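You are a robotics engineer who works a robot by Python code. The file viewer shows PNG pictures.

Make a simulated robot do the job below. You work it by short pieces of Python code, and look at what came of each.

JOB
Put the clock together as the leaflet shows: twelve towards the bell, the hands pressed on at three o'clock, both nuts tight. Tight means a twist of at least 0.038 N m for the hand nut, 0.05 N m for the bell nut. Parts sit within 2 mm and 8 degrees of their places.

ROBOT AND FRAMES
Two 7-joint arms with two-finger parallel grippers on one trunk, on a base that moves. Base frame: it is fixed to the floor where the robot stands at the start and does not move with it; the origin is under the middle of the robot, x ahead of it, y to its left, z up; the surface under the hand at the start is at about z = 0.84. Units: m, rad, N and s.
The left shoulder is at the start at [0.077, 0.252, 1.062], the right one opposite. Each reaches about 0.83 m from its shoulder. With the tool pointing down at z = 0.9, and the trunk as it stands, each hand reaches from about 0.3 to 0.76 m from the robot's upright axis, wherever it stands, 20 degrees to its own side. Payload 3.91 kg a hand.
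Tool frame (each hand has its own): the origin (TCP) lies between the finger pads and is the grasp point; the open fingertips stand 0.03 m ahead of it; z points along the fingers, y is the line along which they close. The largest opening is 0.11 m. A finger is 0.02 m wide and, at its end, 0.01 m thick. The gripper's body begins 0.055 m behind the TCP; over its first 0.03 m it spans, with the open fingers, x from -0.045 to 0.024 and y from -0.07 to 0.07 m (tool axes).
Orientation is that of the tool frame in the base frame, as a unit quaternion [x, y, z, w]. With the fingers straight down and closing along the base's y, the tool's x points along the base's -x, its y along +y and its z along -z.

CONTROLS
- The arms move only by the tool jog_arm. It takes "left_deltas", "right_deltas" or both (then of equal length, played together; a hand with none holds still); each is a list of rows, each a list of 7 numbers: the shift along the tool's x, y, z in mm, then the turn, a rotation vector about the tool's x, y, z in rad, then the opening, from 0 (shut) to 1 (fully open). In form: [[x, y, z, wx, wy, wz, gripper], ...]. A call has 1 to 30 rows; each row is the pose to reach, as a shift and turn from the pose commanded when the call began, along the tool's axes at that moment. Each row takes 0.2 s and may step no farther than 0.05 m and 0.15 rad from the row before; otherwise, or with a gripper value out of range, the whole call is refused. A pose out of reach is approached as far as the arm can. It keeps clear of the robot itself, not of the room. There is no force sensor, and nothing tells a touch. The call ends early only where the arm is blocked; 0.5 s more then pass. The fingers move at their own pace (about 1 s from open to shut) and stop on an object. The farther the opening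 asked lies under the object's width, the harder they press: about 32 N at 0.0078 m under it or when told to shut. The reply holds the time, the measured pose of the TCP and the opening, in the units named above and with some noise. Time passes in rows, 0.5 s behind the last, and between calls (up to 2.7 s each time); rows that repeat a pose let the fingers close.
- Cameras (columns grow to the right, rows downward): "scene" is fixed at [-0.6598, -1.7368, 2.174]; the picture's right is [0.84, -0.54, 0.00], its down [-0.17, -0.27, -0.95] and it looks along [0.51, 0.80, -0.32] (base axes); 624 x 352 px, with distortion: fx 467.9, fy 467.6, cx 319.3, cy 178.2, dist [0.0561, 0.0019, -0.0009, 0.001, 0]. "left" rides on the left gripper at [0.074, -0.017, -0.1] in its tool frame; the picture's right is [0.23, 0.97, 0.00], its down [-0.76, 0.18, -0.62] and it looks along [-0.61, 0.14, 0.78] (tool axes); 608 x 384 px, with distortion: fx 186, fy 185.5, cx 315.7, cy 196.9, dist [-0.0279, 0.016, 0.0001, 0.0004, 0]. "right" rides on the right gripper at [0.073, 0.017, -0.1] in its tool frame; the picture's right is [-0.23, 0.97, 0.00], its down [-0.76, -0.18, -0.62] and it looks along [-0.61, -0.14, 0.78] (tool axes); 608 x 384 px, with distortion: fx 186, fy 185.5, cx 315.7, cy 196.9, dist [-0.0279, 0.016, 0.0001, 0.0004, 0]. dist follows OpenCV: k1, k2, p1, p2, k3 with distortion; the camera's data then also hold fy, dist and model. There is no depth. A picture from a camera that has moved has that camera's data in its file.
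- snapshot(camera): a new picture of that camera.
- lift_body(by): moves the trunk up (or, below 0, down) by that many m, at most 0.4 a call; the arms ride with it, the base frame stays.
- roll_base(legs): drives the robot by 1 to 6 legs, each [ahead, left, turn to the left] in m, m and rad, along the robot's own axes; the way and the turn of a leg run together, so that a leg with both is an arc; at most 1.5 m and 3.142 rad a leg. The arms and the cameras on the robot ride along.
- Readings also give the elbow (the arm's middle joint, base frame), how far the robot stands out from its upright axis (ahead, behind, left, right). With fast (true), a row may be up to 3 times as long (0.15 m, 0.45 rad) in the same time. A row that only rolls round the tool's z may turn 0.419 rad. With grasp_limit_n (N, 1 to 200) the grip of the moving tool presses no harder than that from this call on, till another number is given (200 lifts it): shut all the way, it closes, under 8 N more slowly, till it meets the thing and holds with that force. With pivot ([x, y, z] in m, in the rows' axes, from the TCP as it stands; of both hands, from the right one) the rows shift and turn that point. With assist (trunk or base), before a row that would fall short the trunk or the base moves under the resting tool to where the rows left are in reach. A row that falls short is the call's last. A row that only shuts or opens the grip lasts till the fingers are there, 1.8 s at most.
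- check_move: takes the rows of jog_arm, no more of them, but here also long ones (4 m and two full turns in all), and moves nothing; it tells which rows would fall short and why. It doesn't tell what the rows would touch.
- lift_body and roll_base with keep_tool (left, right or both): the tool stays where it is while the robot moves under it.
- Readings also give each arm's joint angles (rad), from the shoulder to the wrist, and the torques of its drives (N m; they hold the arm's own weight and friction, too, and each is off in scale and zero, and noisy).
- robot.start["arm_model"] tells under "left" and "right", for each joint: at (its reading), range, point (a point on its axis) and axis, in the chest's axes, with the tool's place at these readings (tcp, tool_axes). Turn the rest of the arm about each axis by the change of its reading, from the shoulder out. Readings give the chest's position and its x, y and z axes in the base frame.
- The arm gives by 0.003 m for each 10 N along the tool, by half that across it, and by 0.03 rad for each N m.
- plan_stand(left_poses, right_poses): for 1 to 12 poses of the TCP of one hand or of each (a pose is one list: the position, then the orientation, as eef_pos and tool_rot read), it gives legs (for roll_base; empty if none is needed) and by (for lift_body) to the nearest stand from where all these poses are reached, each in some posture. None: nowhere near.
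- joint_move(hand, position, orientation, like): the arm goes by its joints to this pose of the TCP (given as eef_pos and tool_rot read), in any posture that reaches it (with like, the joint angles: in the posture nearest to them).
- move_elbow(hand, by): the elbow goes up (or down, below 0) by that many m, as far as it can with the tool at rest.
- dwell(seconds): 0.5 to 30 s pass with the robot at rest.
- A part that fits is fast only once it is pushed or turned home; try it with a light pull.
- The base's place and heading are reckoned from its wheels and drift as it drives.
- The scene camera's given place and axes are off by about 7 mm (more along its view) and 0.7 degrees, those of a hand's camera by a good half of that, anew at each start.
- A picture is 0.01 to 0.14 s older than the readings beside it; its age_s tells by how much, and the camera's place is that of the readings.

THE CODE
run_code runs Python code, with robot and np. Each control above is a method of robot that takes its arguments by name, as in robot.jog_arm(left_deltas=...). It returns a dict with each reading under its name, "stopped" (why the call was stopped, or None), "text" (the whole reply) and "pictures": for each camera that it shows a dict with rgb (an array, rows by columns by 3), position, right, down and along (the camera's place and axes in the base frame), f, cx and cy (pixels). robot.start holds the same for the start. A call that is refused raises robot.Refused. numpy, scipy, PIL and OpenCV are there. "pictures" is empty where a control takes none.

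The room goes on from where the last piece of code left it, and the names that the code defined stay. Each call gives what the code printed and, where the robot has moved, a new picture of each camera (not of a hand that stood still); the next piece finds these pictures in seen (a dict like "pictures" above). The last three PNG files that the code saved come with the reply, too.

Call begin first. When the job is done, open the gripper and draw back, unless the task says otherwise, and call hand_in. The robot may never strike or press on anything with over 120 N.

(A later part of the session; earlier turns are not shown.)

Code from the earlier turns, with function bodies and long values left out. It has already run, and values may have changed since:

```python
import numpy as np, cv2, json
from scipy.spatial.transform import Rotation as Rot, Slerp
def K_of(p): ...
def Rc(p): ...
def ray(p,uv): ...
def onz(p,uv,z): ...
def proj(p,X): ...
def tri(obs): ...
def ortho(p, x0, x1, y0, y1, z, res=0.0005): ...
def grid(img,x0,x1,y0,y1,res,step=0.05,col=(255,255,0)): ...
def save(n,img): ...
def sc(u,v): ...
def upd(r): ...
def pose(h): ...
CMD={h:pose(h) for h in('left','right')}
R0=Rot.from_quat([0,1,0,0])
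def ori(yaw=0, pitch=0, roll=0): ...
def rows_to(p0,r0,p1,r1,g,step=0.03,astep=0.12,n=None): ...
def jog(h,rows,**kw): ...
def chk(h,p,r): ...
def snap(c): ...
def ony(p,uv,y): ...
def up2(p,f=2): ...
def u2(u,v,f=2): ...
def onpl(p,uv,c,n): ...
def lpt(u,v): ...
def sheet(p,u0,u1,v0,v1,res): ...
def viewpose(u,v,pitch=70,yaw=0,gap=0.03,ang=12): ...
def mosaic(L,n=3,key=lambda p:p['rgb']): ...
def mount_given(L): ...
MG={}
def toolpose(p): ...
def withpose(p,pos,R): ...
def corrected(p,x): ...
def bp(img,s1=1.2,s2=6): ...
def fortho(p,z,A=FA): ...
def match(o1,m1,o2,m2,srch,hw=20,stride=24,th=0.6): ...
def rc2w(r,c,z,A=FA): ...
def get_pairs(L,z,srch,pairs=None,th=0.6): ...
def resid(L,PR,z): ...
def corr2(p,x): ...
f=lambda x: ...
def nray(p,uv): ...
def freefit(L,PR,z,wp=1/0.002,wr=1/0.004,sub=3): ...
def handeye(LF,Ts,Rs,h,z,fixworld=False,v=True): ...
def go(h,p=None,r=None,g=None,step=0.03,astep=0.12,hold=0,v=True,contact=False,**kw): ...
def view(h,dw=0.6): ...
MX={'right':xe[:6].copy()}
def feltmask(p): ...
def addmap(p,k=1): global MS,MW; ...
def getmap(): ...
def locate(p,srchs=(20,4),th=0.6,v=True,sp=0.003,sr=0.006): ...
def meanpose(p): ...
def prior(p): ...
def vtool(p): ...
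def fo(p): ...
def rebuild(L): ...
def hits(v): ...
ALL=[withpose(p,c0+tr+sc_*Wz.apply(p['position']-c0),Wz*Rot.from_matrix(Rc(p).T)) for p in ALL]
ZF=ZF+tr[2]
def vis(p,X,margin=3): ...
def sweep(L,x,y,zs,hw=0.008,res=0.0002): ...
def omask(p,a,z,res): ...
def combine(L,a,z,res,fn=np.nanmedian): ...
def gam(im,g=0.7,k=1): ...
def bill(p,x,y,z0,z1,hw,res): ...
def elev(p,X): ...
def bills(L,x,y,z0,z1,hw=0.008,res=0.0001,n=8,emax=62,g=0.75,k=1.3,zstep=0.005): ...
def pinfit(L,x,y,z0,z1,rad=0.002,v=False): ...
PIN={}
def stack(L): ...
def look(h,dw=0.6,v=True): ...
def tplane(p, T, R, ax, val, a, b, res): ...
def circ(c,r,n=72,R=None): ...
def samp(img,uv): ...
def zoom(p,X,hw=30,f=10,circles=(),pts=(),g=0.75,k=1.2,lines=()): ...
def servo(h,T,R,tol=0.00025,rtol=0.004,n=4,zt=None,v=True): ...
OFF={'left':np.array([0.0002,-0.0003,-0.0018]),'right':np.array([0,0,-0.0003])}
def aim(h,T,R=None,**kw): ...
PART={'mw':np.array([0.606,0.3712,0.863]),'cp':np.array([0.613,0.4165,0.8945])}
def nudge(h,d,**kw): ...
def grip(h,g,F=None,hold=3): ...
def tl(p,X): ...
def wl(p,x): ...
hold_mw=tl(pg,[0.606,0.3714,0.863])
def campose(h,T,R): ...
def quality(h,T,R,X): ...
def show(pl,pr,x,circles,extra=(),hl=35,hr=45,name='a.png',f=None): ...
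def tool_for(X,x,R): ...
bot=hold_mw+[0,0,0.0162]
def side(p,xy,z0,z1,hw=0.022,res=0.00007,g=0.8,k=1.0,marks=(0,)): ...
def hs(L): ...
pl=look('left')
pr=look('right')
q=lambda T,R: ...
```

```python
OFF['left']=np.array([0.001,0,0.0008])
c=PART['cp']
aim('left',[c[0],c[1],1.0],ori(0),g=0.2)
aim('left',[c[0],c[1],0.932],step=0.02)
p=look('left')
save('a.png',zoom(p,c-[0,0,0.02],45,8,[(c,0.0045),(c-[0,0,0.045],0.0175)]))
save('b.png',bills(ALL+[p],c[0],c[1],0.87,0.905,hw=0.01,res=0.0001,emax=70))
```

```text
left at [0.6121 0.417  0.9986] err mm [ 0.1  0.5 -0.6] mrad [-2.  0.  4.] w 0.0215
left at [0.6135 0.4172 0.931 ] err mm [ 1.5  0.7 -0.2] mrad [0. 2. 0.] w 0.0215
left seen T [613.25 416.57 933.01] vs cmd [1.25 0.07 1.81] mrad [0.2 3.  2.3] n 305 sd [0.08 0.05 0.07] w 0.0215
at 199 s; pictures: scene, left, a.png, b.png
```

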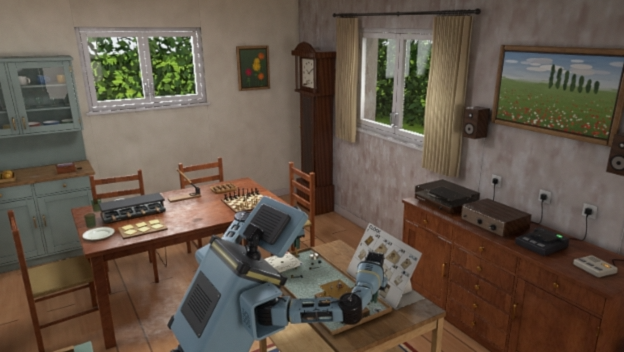

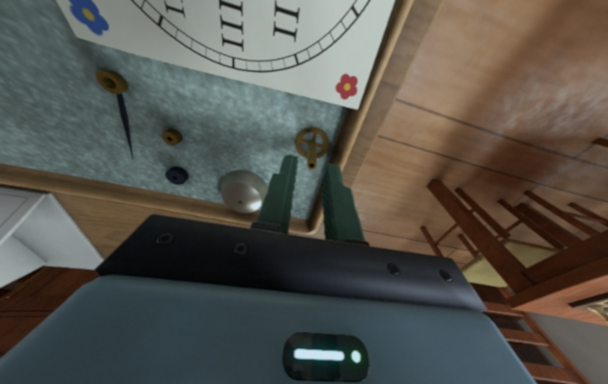

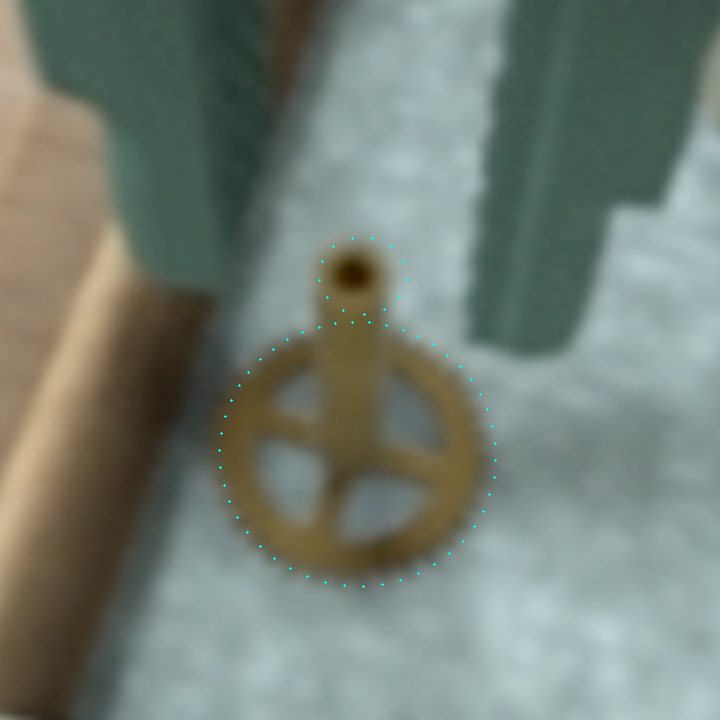

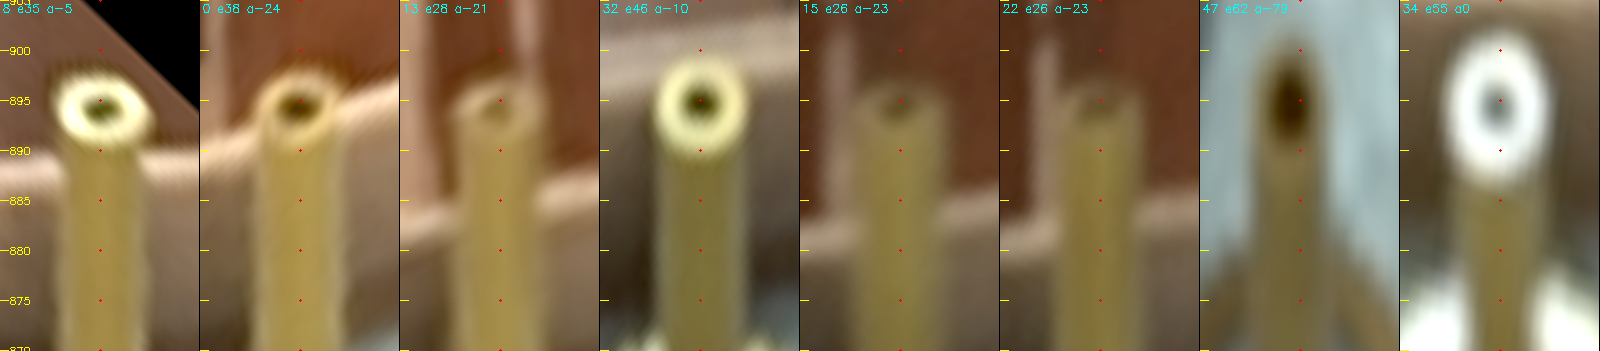

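```python
c=PART['cp']=np.array([0.6129,0.4176,0.8948])
Tg=np.array([c[0],c[1],0.9035])
nudge('left',Tg-p['T'],step=0.01)
p=servo('left',Tg,ori(0),tol=0.0003,rtol=0.002,n=3)
grip('left',0,20)
pg=look('left')
hold_cp=tl(pg,c);bot=tl(pg,[c[0],c[1],ZF]);print(hold_cp,bot)
nudge('left',[0,0,0.04],step=0.01)
ph=look('left')
save('a.png',np.hstack([zoom(q,wl(q,(hold_cp+bot)/2),35,9,[(wl(q,hold_cp),0.0022),(wl(q,bot-[0,0,0.002]),0.0175)]) for q in(pg,ph)]))
```

```text
left at [0.6134 0.4164 0.9006] err mm [ 1.8 -1.1 -1.1] mrad [0. 2. 0.] w 0.0215
left seen T [613.77 416.29 901.9 ] vs cmd [ 2.12 -1.24  0.21] mrad [0.3 3.3 2.3] n 201 sd [0.09 0.06 0.08] w 0.0215
   off [ 0.87 -1.31 -1.6 ] [0.3 3.3 2.3]
left seen T [613.32 418.47 903.31] vs cmd [ 2.54 -0.37  0.02] mrad [0.1 6.5 4.6] n 199 sd [0.09 0.06 0.08] w 0.0215
   off [ 0.42  0.87 -0.19] [-0.2  3.2  2.3]
left seen T [613.21 416.96 904.38] vs cmd [ 2.85 -1.01  0.9 ] mrad [-4.6  2.3 -1.8] n 212 sd [0.09 0.06 0.08] w 0.0215
   off [ 0.31 -0.64  0.88] [-4.7 -4.2 -6.4]
left width 0.0071
left seen T [613.15 416.99 904.53] vs cmd [ 2.8  -0.98  1.05] mrad [-3.9  2.3 -2. ] n 217 sd [0.09 0.06 0.08] w 0.0071
[0.0003 0.0007 0.0097] [0.0005 0.0008 0.0577]
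left at [0.6125 0.4167 0.9437] err mm [ 2.1 -1.3  0.2] mrad [-4.  1. -3.] w 0.0071
left seen T [612.27 417.11 945.13] vs cmd [ 1.91 -0.85  1.65] mrad [-4.1  1.9 -1.9] n 364 sd [0.09 0.06 0.07] w 0.0071
at 206 s; pictures: scene, left, a.png
```

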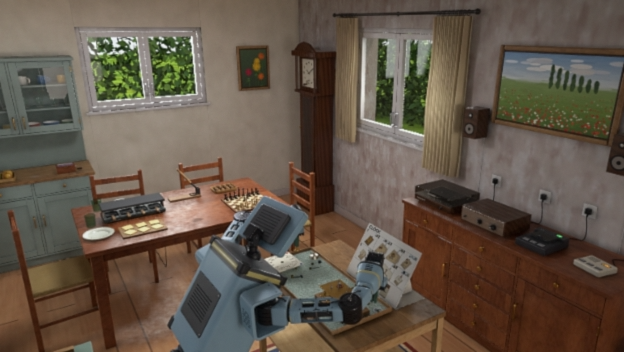

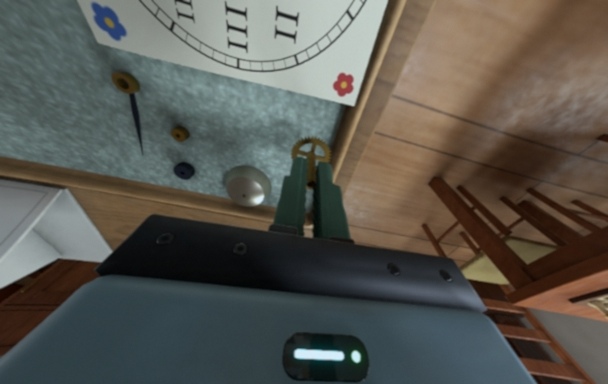

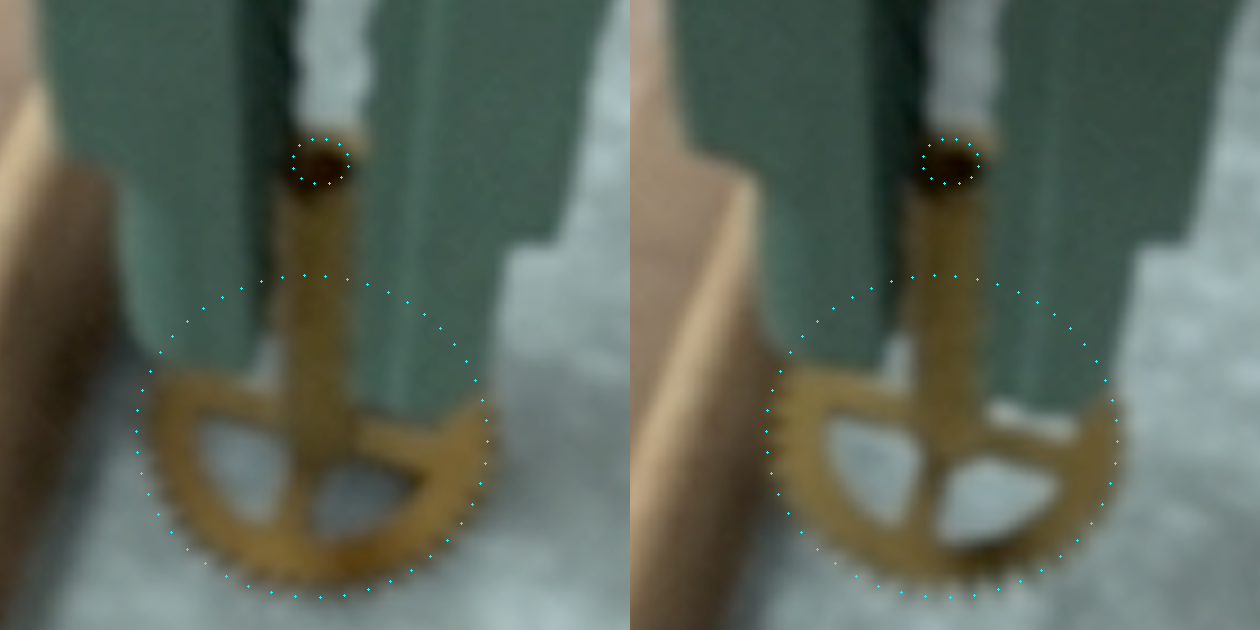

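```python
go('left',[0.58,0.30,1.0],ori(0))
def resync(hs_=('left','right')):
    for h in hs_:
        CMD[h]=pose(h);p=view(h);p['cmd']=(p['tcp'],Rot.from_quat(p['q']));T,R=meanpose(p);CMD[h]=(T,R);OFF[h]=np.zeros(3);print(h,T,(R*R0.inv()).as_rotvec())
r=upd(robot.lift_body(by=0.1));print(r['text'])
resync()
for z in(1.06,0.97): print(chk('left',[*PIN['c'],z],ori(0)))
for yaw in(20,25,30): print(chk('right',[0.59,-0.32,0.99],ori(yaw)),quality('right',[0.59,-0.32,0.99],ori(yaw),[*PIN['c'],0.975]))
```

```text
left at [0.5829 0.2995 1.0004] err mm [ 2.9 -0.5  0.4] mrad [ 4.  0. -6.] w 0.0071
time_s: 209.5
left_eef_pos: [0.5815, 0.2991, 1.0994]
left_tool_rot: [-0.001, 1.0, 0.0, 0.001]
left_gripper_width: 0.0071
left_joint angles: [1.972, 0.67, -1.1, 1.328, 1.429, -2.004, 0.621]
left_joint torques: [17.66, 0.95, 5.39, 2.32, -0.06, -0.07, 0.15]
left_elbow: [0.337, 0.4387, 1.1631]
right_eef_pos: [0.5911, -0.3, 1.1253]
right_tool_rot: [-0.248, 0.967, -0.016, 0.06]
right_gripper_width: 0.0058
right_joint angles: [2.197, 0.735, -1.405, 1.367, -1.562, 1.794, -3.005]
right_joint torques: [19.72, -1.21, 8.6, -0.7, 0.0, 0.03, -0.06]
right_elbow: [0.3183, -0.4542, 1.2135]
trunk travel left (down, up): [-0.421, 0.094]
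robot x, y, heading: [0.0032, 0.002, -0.0]
stands out: [0.634, 0.282, 0.516, 0.525]
chest position: [0.0402, 0.0003, 1.1673]
chest axes: [[0.9087, 0.0, -0.4176], [0.0, 1.0, 0.0], [0.4176, 0.0, 0.9087]]
the right hand was carried 0.01 m aside
left [0.5813 0.3    1.0994] [ 0.0005 -0.0035  0.0023]
right [ 0.5904 -0.2992  1.127 ] [-0.0323 -0.1215  0.5004]
every row is in reach
every row is in reach
every row is in reach uv [652. 140.] px/mm across 3.11 up 2.83 elev 29 az 84
every row is in reach uv [618. 166.] px/mm across 2.42 up 2.20 elev 28 az 84
right hand would fall short: row 1, 2, 3 (row 1: joint 7 at its end (1 is at the shoulder); short by 0.028 m and 0.035 rad; another posture of the arm reaches the last pose; with assist the robot looks for a place from which the rows are in reach) uv [589. 188.] px/mm across 1.97 up 1.79 elev 28 az 85
at 211 s; pictures: scene, right, left
```

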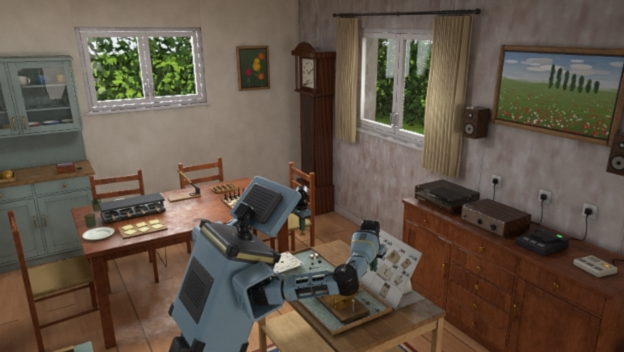

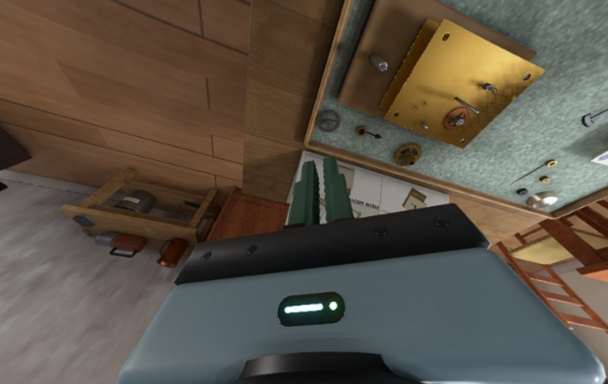

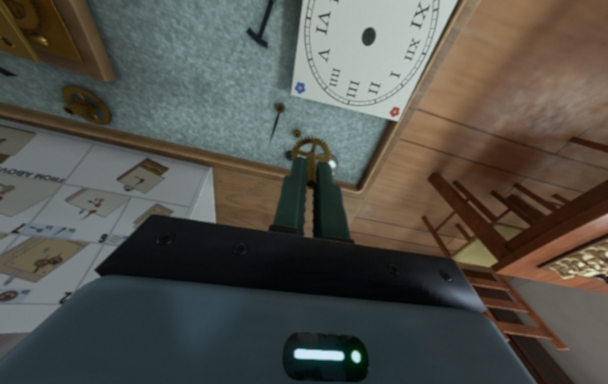

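```python
def tcp_for_cam(h,C,R): return np.array(C)-R.apply(MG[h][0]+MX[h][:3])
X=np.array([*PIN['c'],0.975])
for yaw,pitch,roll in[(10,0,25),(15,0,35),(20,0,30),(10,15,35),(0,0,40)]:
    for C in([0.53,-0.31,1.04],[0.53,-0.30,1.06]):
        R=ori(yaw,pitch,roll);T=tcp_for_cam('right',C,R)
        print(yaw,pitch,roll,T,T+R.apply([0,0,0.03]),quality('right',T,R,X),quality('right',T,R,X-[0,0,0.055])[:16],chk('right',T,R)[:90])
```

```text
10 0 25 [ 0.6011 -0.2638  0.934 ] [ 0.5989 -0.2513  0.9068] uv [578.  57.] px/mm across 2.76 up 2.96 elev 18 az 88 uv [474.  67.] p every row is in reach
10 0 25 [ 0.6011 -0.2538  0.954 ] [ 0.5989 -0.2413  0.9268] uv [520.  64.] px/mm across 2.10 up 2.00 elev 24 az 88 uv [443.  70.] p every row is in reach
15 0 35 [ 0.5922 -0.2405  0.9413] [ 0.5877 -0.2239  0.9168] uv [481.  98.] px/mm across 1.54 up 1.55 elev 18 az 88 uv [415.  97.] p every row is in reach
15 0 35 [ 0.5922 -0.2305  0.9613] [ 0.5877 -0.2139  0.9368] uv [447.  98.] px/mm across 1.40 up 1.27 elev 24 az 88 uv [392.  97.] p every row is in reach
20 0 30 [ 0.5889 -0.2436  0.9373] [ 0.5838 -0.2295  0.9113] uv [499. 122.] px/mm across 1.56 up 1.63 elev 18 az 88 uv [432. 114.] p right hand would fall short: row 5 (row 5: joint 7 at its end (1 is at the shoulder); shor
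20 0 30 [ 0.5889 -0.2336  0.9573] [ 0.5838 -0.2195  0.9313] uv [465. 118.] px/mm across 1.40 up 1.32 elev 24 az 88 uv [408. 112.] p every row is in reach
10 15 35 [ 0.6205 -0.2422  0.9649] [ 0.6238 -0.2242  0.9412] uv [486.  42.] px/mm across 2.19 up 1.60 elev 18 az 88 uv [417.  34.] p every row is in reach
10 15 35 [ 0.6205 -0.2322  0.9849] [ 0.6238 -0.2142  0.9612] uv [451.  39.] px/mm across 1.96 up 1.36 elev 24 az 88 uv [391.  32.] p every row is in reach
0 0 40 [ 0.608  -0.2505  0.9462] [ 0.608  -0.2313  0.9232] uv [477.  14.] px/mm across 2.16 up 1.98 elev 18 az 88 uv [401.  35.] p every row is in reach
0 0 40 [ 0.608  -0.2405  0.9662] [ 0.608  -0.2213  0.9432] uv [438.  26.] px/mm across 1.83 up 1.54 elev 24 az 88 uv [375.  43.] p every row is in reach
at 211 s; pictures: scene
```

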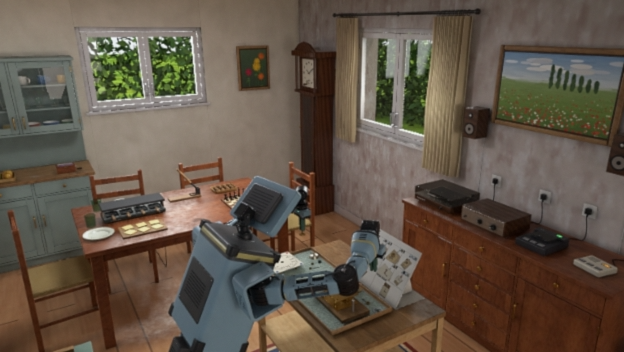

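```python
VR=(np.array([0.603,-0.255,0.958]),ori(10,3,27))
go('right',VR[0]+[0,-0.02,0.06],VR[1]);go('right',*VR,step=0.02)
hold_cp[1]=0.0001;bot[1]=0.0001
Tg=tool_for([*PIN['c'],0.977],bot,ori(0))
aim('left',Tg+[0,0.06,0.02],ori(0));aim('left',Tg+[0,0,0.008],step=0.02)
pl=look('left')
nudge('left',Tg-pl['T'],step=0.005)
pl=servo('left',Tg,ori(0),tol=0.0002,rtol=0.007)
pr=look('right')
mk=(0,-0.002,0.002,-0.0175,0.0175)
save('a.png',hs([side(pr,PIN['c'],0.95,1.005,marks=mk),side(pl,PIN['c'],0.93,1.035,marks=mk,k=1.6,res=0.0001)]))
```

```text
right at [ 0.6022 -0.2752  1.018 ] err mm [-0.8 -0.2  0. ] mrad [7. 2. 5.] w 0.0058
right at [ 0.6025 -0.2535  0.9583] err mm [-0.5  1.5  0.3] mrad [ 5. -1.  6.] w 0.0058
left at [ 0.535  -0.0488  1.0555] err mm [-1.3  0.3  0.8] mrad [-4.  6. -6.] w 0.0071
left at [ 0.5338 -0.11    1.0454] err mm [-2.5 -0.9  2.7] mrad [-2.  2. -6.] w 0.0071
left seen T [ 534.45 -109.35 1045.57] vs cmd [-1.88 -0.29  2.89] mrad [-2.5  1.4 -5.5] n 1172 sd [0.07 0.05 0.06] w 0.0071
left at [ 0.5373 -0.1088  1.0342] err mm [-0.9 -0.   2.4] mrad [-2.  0. -4.] w 0.0071
left seen T [ 537.37 -108.94 1034.3 ] vs cmd [-0.85 -0.18  2.5 ] mrad [-2.5  1.3 -5.5] n 1167 sd [0.06 0.04 0.05] w 0.0071
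   off [ 1.03  0.11 -0.38] [-2.5  1.3 -5.5]
left seen T [ 536.01 -109.22 1034.22] vs cmd [-1.18 -0.35  2.04] mrad [-2.4  1.4 -5.4] n 1171 sd [0.06 0.04 0.05] w 0.0071
   off [-0.32 -0.17 -0.46] [-2.4  1.4 -5.4]
left seen T [ 536.63 -108.32 1035.15] vs cmd [-0.89  0.38  2.51] mrad [-2.5  1.3 -5.4] n 1177 sd [0.06 0.04 0.05] w 0.0071
   off [0.29 0.73 0.47] [-2.5  1.3 -5.4]
left seen T [ 536.14 -109.2  1035.02] vs cmd [-1.08  0.23  2.85] mrad [-2.5  1.6 -5.4] n 1182 sd [0.06 0.04 0.05] w 0.0071
   off [-0.2  -0.15  0.34] [-2.5  1.6 -5.4]
right seen T [ 602.23 -252.39  958.38] vs cmd [-0.77  2.61  0.38] mrad [ 4.8 -1.   4.5] n 72 sd [0.44 0.2  0.61] w 0.0058
at 224 s; pictures: scene, right, left, a.png
```

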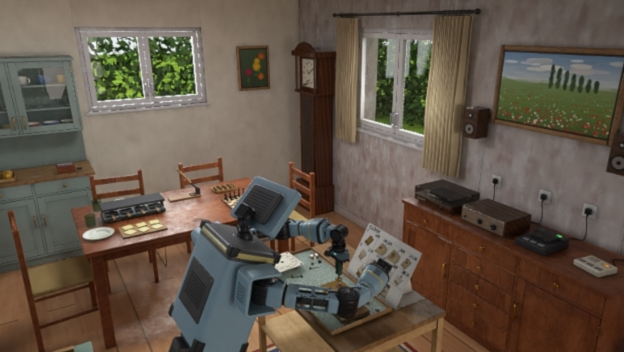

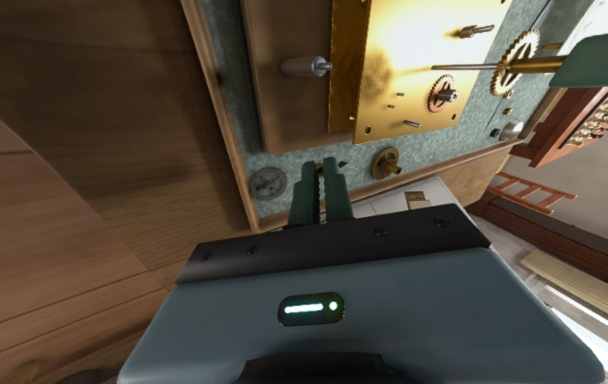

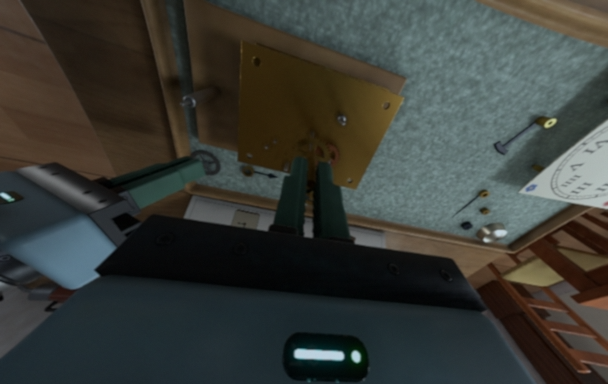

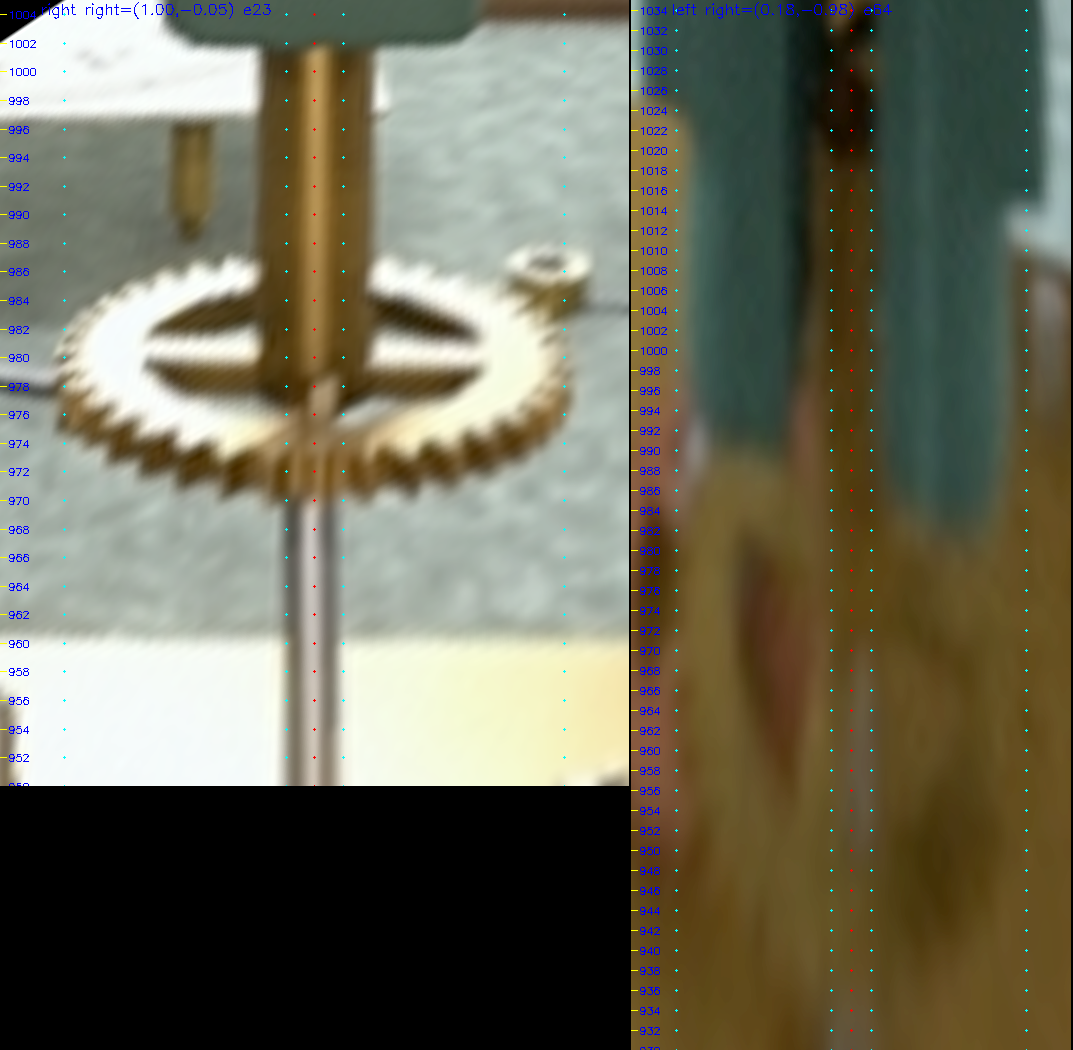

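```python
def edges(p,xy,zr,r,tol=0.0012,res=0.00005,du=0.0,v=True):
    hw=r+0.004+abs(du);im,u=bill(p,xy[0],xy[1],zr[0],zr[1],hw,res);us=np.arange(-hw,hw,res)
    pr_=im.astype(np.float32).mean(0);g=np.linalg.norm(np.gradient(cv2.GaussianBlur(pr_,(1,0),sigmaX=0.01,sigmaY=3),axis=0),axis=1)
    out=[]
    for s_ in(-1,1):
        m=abs(us-du-s_*r)<tol;w=np.clip(g[m]-0.5*g[m].max(),0,None);out.append((us[m]*w).sum()/w.sum())
    if v: print('z %.0f-%.0f centre %.2f width %.2f'%(zr[0]*1000,zr[1]*1000,np.mean(out)*1000,(out[1]-out[0])*1000),'u',u[:2])
    return np.mean(out)
for zr in[(0.999,1.001),(0.994,0.996),(0.990,0.992),(0.987,0.989),(0.9795,0.9805)]: edges(pr,PIN['c'],zr,0.004)
for zr in[(0.965,0.969),(0.961,0.964),(0.952,0.958),(0.94,0.945),(0.93,0.935),(0.92,0.925)]: edges(pr,PIN['c'],zr,0.002,0.0007)
save('a.png',zoom(pl,wl(pl,bot),35,12,[(wl(pl,hold_cp),0.0022),(wl(pl,bot-[0,0,0.002]),0.0175),([*PIN['c'],0.9185],0.002,(255,0,255))],k=2))
```

```text
z 999-1001 centre 0.14 width 8.10 u [ 0.9989 -0.0473]
z 994-996 centre 0.05 width 8.15 u [ 0.9989 -0.0473]
z 990-992 centre 0.08 width 8.17 u [ 0.9989 -0.0473]
z 987-989 centre -0.02 width 8.33 u [ 0.9989 -0.0473]
z 980-980 centre -0.02 width 7.95 u [ 0.9989 -0.0473]
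z 965-969 centre -0.28 width 3.89 u [ 0.9989 -0.0473]
z 961-964 centre -0.24 width 3.85 u [ 0.9989 -0.0473]
z 952-958 centre -0.22 width 3.80 u [ 0.9989 -0.0473]
z 940-945 centre -0.23 width 3.85 u [ 0.9989 -0.0473]
z 930-935 centre -0.20 width 3.78 u [ 0.9989 -0.0473]
z 920-925 centre -0.15 width 3.64 u [ 0.9989 -0.0473]
at 224 s; pictures: a.png
```

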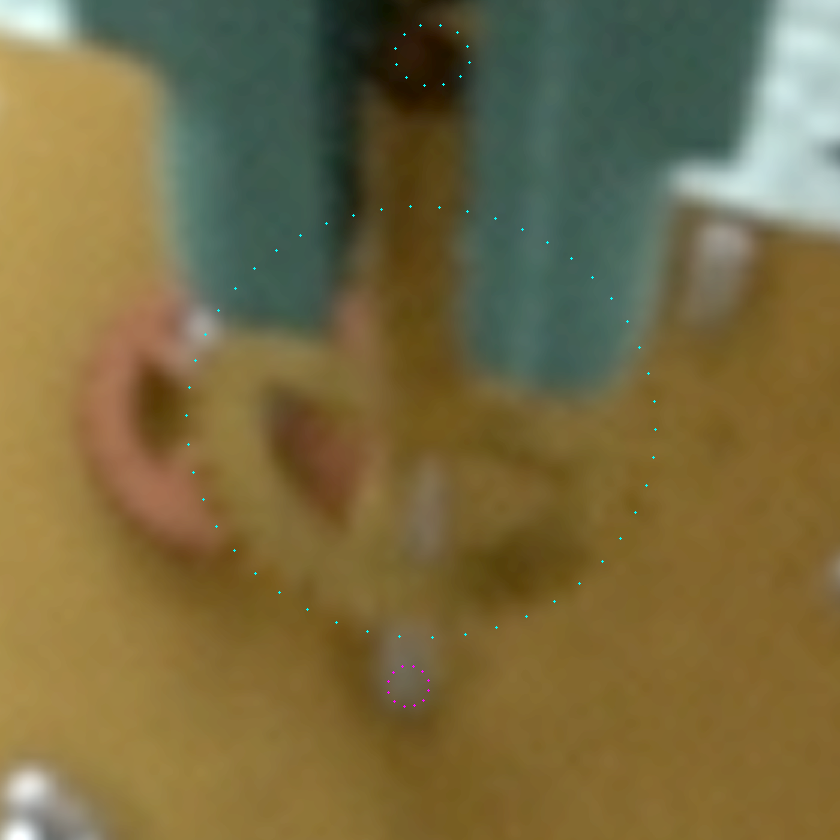

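```python
nudge('left',[-0.0002,0.0001,-0.007],step=0.001)
pl=look('left');pr=look('right');print(wl(pl,bot),pl['tq'])
save('a.png',hs([side(pr,PIN['c'],0.95,1.005,marks=mk),zoom(pl,wl(pl,bot),35,10,[(wl(pl,hold_cp),0.0022),(wl(pl,bot-[0,0,0.002]),0.0175)],k=2)]))
```

```text
left at [ 0.5356 -0.1104  1.0269] err mm [-1.4 -1.1  1.7] mrad [ 0.  2. -4.] w 0.0071
left seen T [ 536.34 -109.11 1027.82] vs cmd [-0.68  0.22  2.64] mrad [-0.4  4.1 -5.3] n 1163 sd [0.06 0.04 0.05] w 0.0071
right seen T [ 601.96 -252.33  958.46] vs cmd [-1.04  2.67  0.46] mrad [ 5.  -1.9  4.3] n 56 sd [0.55 0.19 0.38] w 0.0058
[ 0.5356 -0.109   0.9701] [17.52  0.65  4.76 -0.09 -0.4   0.64  0.1 ]
at 227 s; pictures: scene, left, a.png
```

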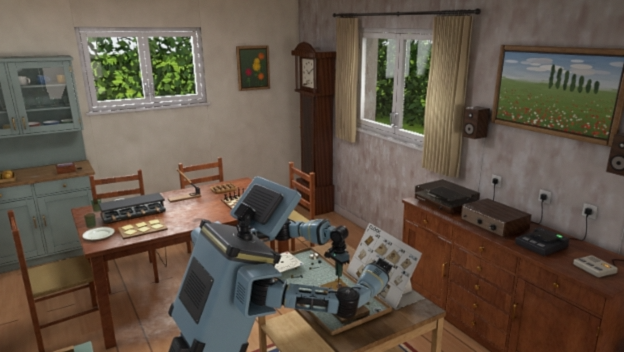

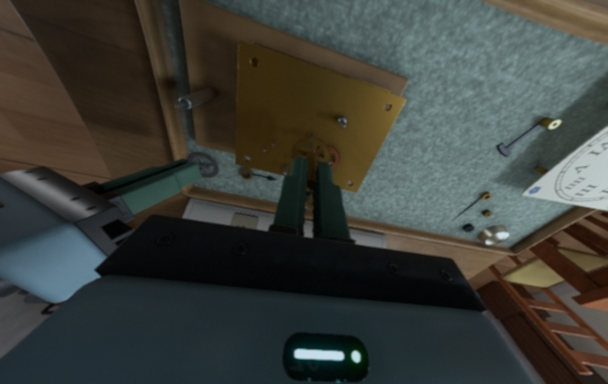

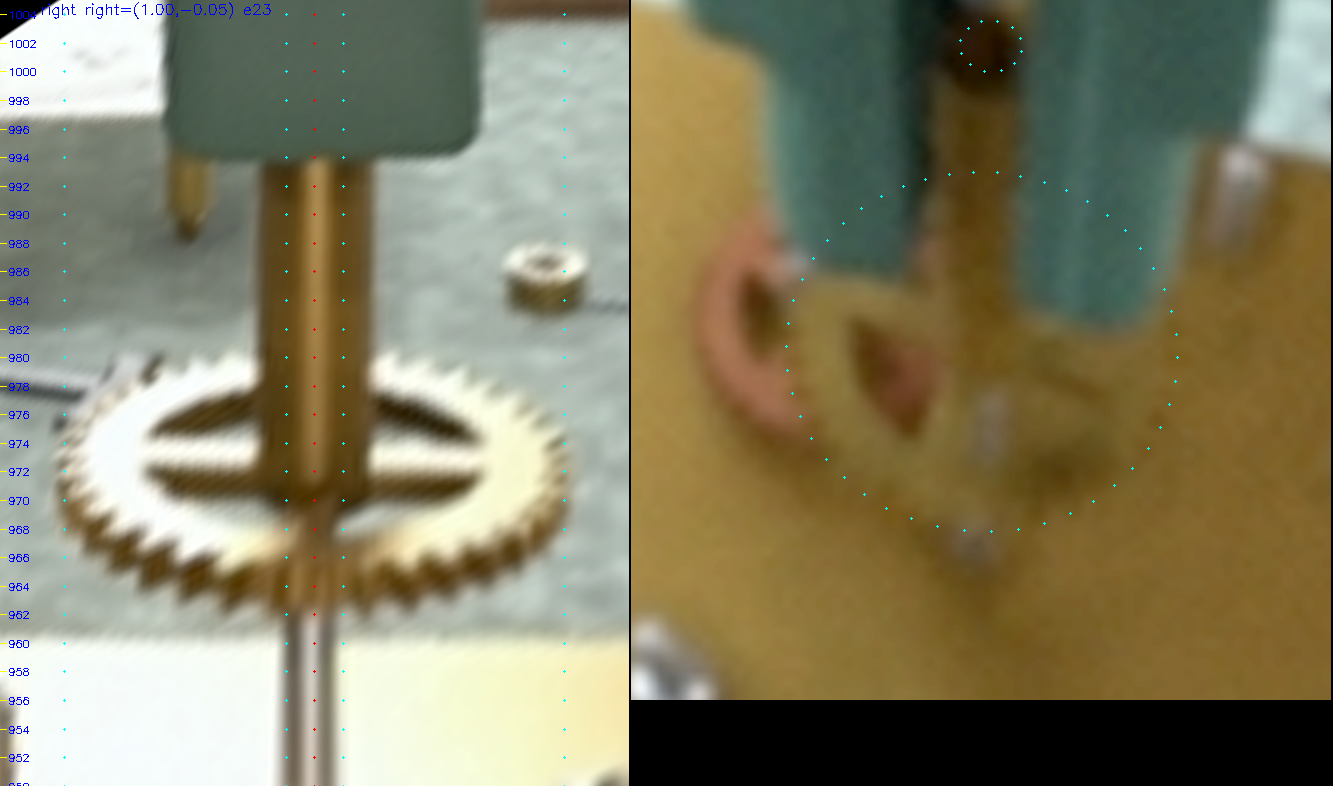

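```python
def lower(h,bot,xy,z,stage=0.012,p=None,lim=0.0013,step=0.003,gain=0.7):
    p=p or look(h,v=False);d0=(p['T']-CMD[h][0])[2]
    while True:
        b=wl(p,bot);rem=b[2]-z
        if rem<0.0004: return p
        e=np.array(xy)-b[:2];e=np.clip(e*gain,-0.0006,0.0006)
        nudge(h,[*e,-min(stage,rem)],step=step,v=False)
        p=look(h,v=False);d=(p['T']-CMD[h][0])[2]
        print('bottom',np.round((wl(p,bot)-[*xy,0])*1000,2),'lag %.2f'%((d-d0)*1000),'tq',p['tq'][:6],'w',p['w'])
        if d-d0>lim: print('resists');return p
        d0=d
pl=lower('left',bot,PIN['c'],0.9225,p=pl)
pr=look('right')
save('a.png',hs([side(pr,PIN['c'],0.905,0.96,marks=mk,hw=0.045,res=0.0001),zoom(pl,wl(pl,bot),35,8,[(wl(pl,hold_cp),0.0022),(wl(pl,bot-[0,0,0.002]),0.0175)],k=2)]))
```

```text
bottom [ -0.36  -0.15 958.55] lag 0.41 tq [17.86  1.13  4.97  0.08 -0.11  0.06] w 0.0071
bottom [ -0.19   0.19 946.66] lag 0.11 tq [17.73  0.82  4.83  0.11 -0.14 -0.03] w 0.0071
bottom [ -0.31  -0.   933.79] lag -0.87 tq [17.43  1.    4.84  0.2  -0.17  0.12] w 0.0071
bottom [ -0.37   0.03 922.93] lag 0.43 tq [17.75  1.27  4.44 -1.18 -1.09  1.09] w 0.0071
bottom [ -0.35   0.02 922.78] lag 0.28 tq [17.65  1.48  4.64 -1.04 -1.05  1.11] w 0.0071
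right seen T [ 601.77 -252.11  959.09] vs cmd [-1.23  2.89  1.09] mrad [ 3.4 -0.   4.4] n 81 sd [0.54 0.23 0.57] w 0.0058
at 236 s; pictures: scene, left, a.png
```

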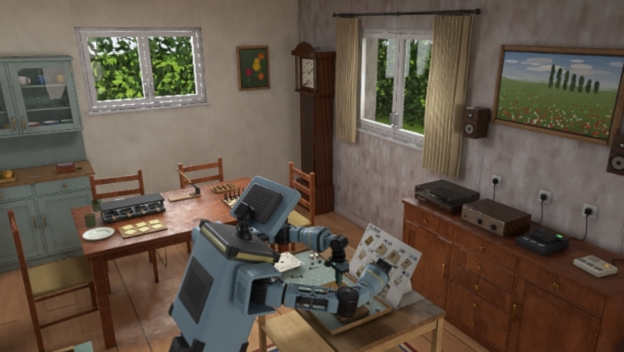

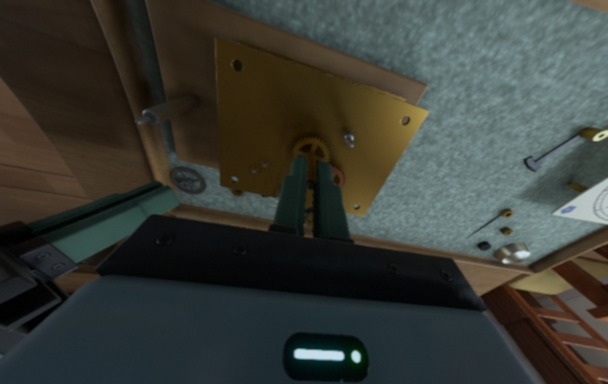

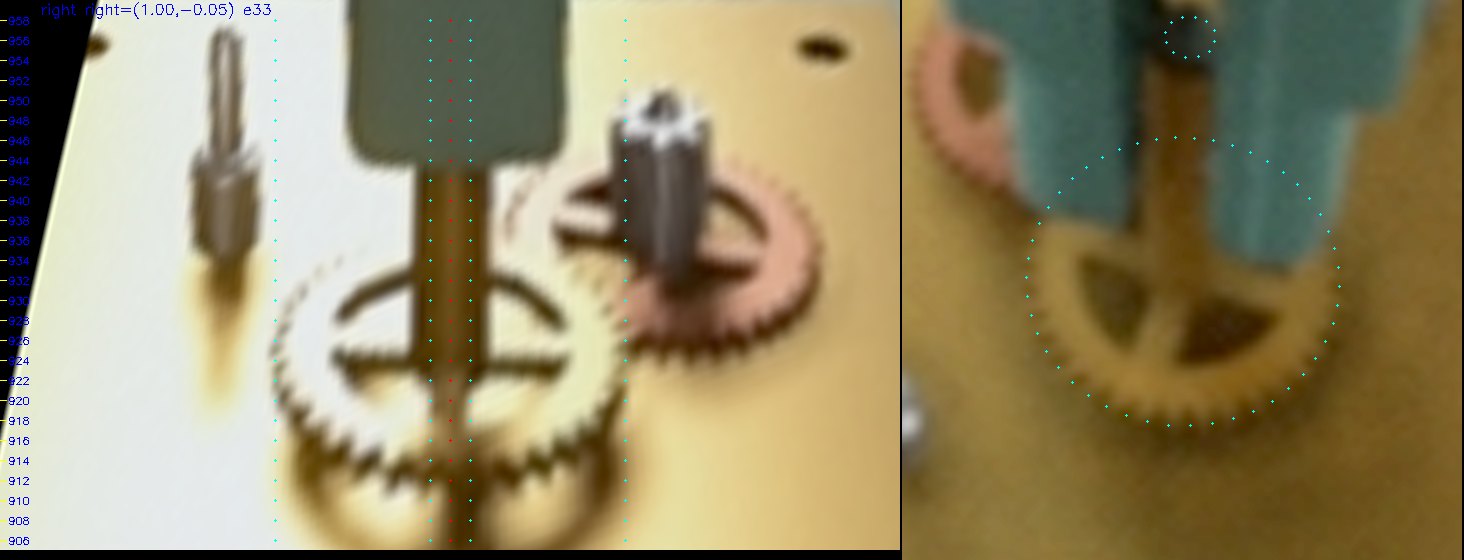

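```python
for dz in(-0.002,-0.002,-0.001):
    nudge('left',[-0.0001,0,dz],step=0.0007,v=False)
    pl=look('left');print(np.round((wl(pl,bot)-[*PIN['c'],0])*1000,2),pl['tq'])
pr=look('right')
save('a.png',hs([side(pr,PIN['c'],0.905,0.96,marks=mk,hw=0.045,res=0.0001),zoom(pl,wl(pl,bot),35,8,[(wl(pl,hold_cp),0.0022),(wl(pl,bot-[0,0,0.002]),0.0175)],k=2)]))
```

```text
left seen T [ 536.3  -108.88  978.46] vs cmd [-1.65  0.45  3.01] mrad [-3.1  4.1 -6.1] n 1089 sd [0.04 0.03 0.04] w 0.0071
[ -0.28  -0.   920.78] [17.45  1.44  4.66 -0.3  -0.74  0.49  0.06]
left seen T [ 536.23 -109.06  976.97] vs cmd [-1.61  0.27  3.52] mrad [-2.1  3.7 -5.2] n 1085 sd [0.04 0.03 0.04] w 0.0071
[ -0.32  -0.13 919.29] [17.41  0.18  4.66 -0.07 -0.54  0.77  0.09]
left seen T [ 535.94 -109.15  976.14] vs cmd [-1.8   0.18  3.68] mrad [-2.  -0.3 -5.6] n 1080 sd [0.04 0.03 0.04] w 0.0071
[ -0.38  -0.21 918.46] [16.65  0.39  4.35  0.64  0.01  0.09  0.05]
right seen T [ 601.97 -252.3   958.85] vs cmd [-1.03  2.7   0.85] mrad [3.5 0.1 4. ] n 75 sd [0.56 0.24 0.6 ] w 0.0058
at 240 s; pictures: scene, left, a.png
```

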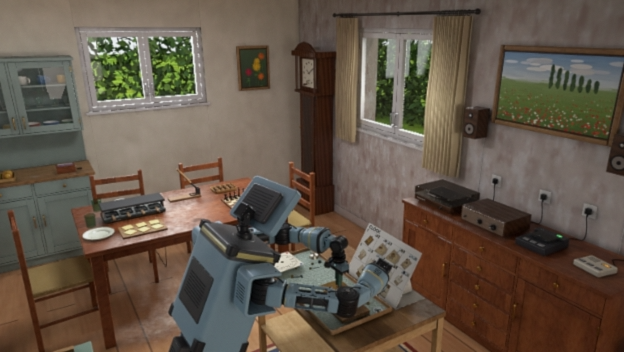

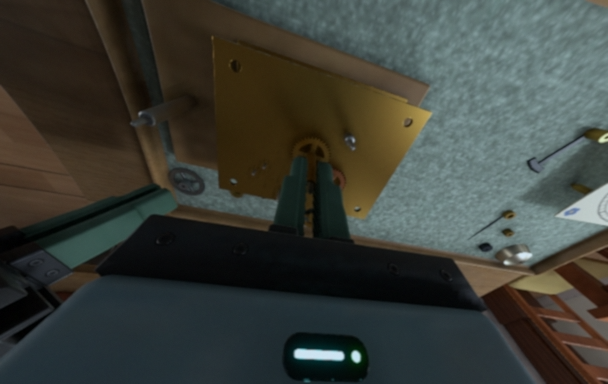

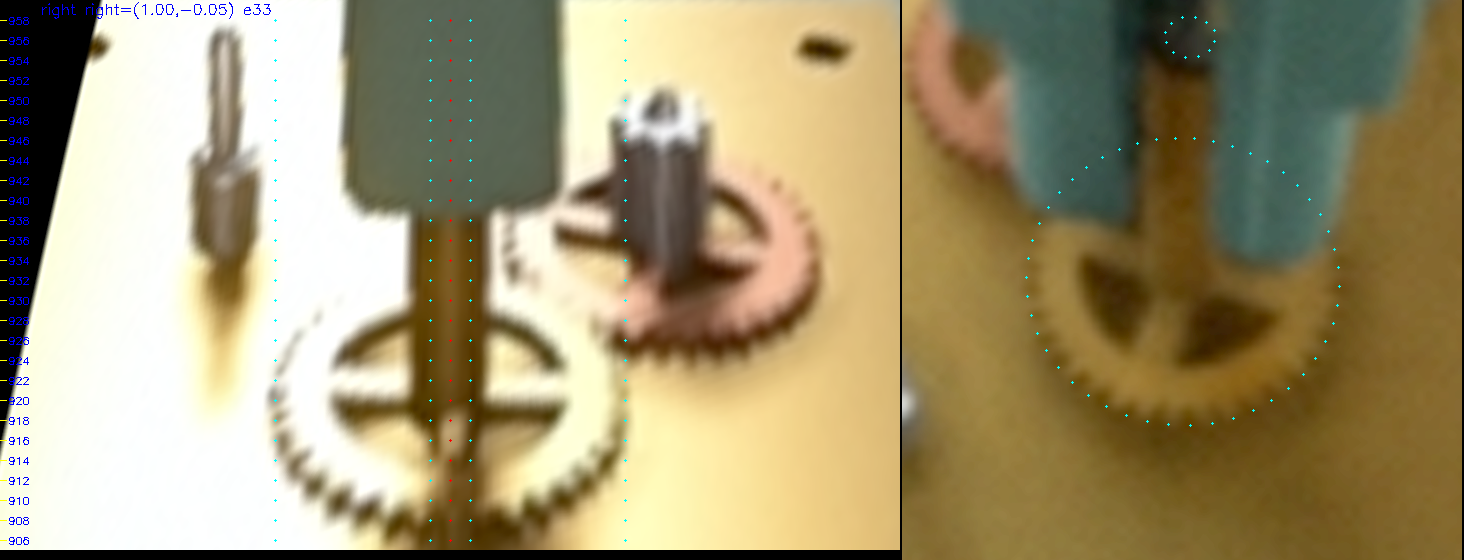

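```python
nudge('left',[0,0,-0.0012],step=0.0006,v=False)
pl=look('left');print(np.round((wl(pl,bot)-[*PIN['c'],0])*1000,2),pl['tq'])
grip('left',0.25)
nudge('left',[0,0,0.06],step=0.015)
pr=look('right')
save('a.png',side(pr,PIN['c'],0.905,0.985,marks=mk,hw=0.045,res=0.0001))
go('left',[0.55,0.2,1.05],ori(0))
go('right',VR[0]+[0,0,0.08]);go('right',[0.675,-0.073,1.03],ori(0),g=0.25)
go('right',[0.675,-0.073,0.925],step=0.02)
p=look('right');c=np.array([0.675,-0.072,0.881])
save('b.png',bills(ALL+[p],c[0],c[1],0.865,0.895,hw=0.01,res=0.0001,emax=70))
save('c.png',zoom(p,c-[0,0,0.01],45,8,[(c,0.0045),(c,0.0065),(c-[0,0,0.031],0.030)]))
```

```text
left at [ 0.5362 -0.11    0.9751] err mm [-1.5 -0.7  3.8] mrad [-2.  0. -6.] w 0.0071
left seen T [ 535.89 -109.15  976.11] vs cmd [-1.86  0.18  4.85] mrad [-2.1 -1.2 -5.4] n 1068 sd [0.04 0.03 0.04] w 0.0071
[ -0.38  -0.22 918.43] [15.77 -0.19  4.11  0.46  0.    0.07  0.07]
left width 0.0271
left at [ 0.5378 -0.1077  1.0334] err mm [0.1 1.6 2.1] mrad [ 0.  2. -4.] w 0.0271
right seen T [ 602.04 -252.35  958.55] vs cmd [-0.96  2.65  0.55] mrad [ 4.4 -1.1  4.2] n 110 sd [0.41 0.13 0.34] w 0.0058
left at [0.5486 0.1994 1.0502] err mm [-1.4 -0.6  0.2] mrad [-2.  2. -6.] w 0.0271
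right at [ 0.603  -0.2543  1.0389] err mm [0.  0.7 0.9] mrad [5. 2. 3.] w 0.0058
right at [ 0.6737 -0.0733  1.0296] err mm [-1.3 -0.3 -0.4] mrad [4. 2. 8.] w 0.028
right at [ 0.6725 -0.0725  0.925 ] err mm [-2.5  0.5  0. ] mrad [4. 2. 8.] w 0.028
right seen T [673.37 -71.57 926.15] vs cmd [-1.63  1.43  1.15] mrad [2.3 1.8 8.8] n 427 sd [0.08 0.04 0.03] w 0.028
at 252 s; pictures: scene, right, left, a.png, b.png, c.png
```

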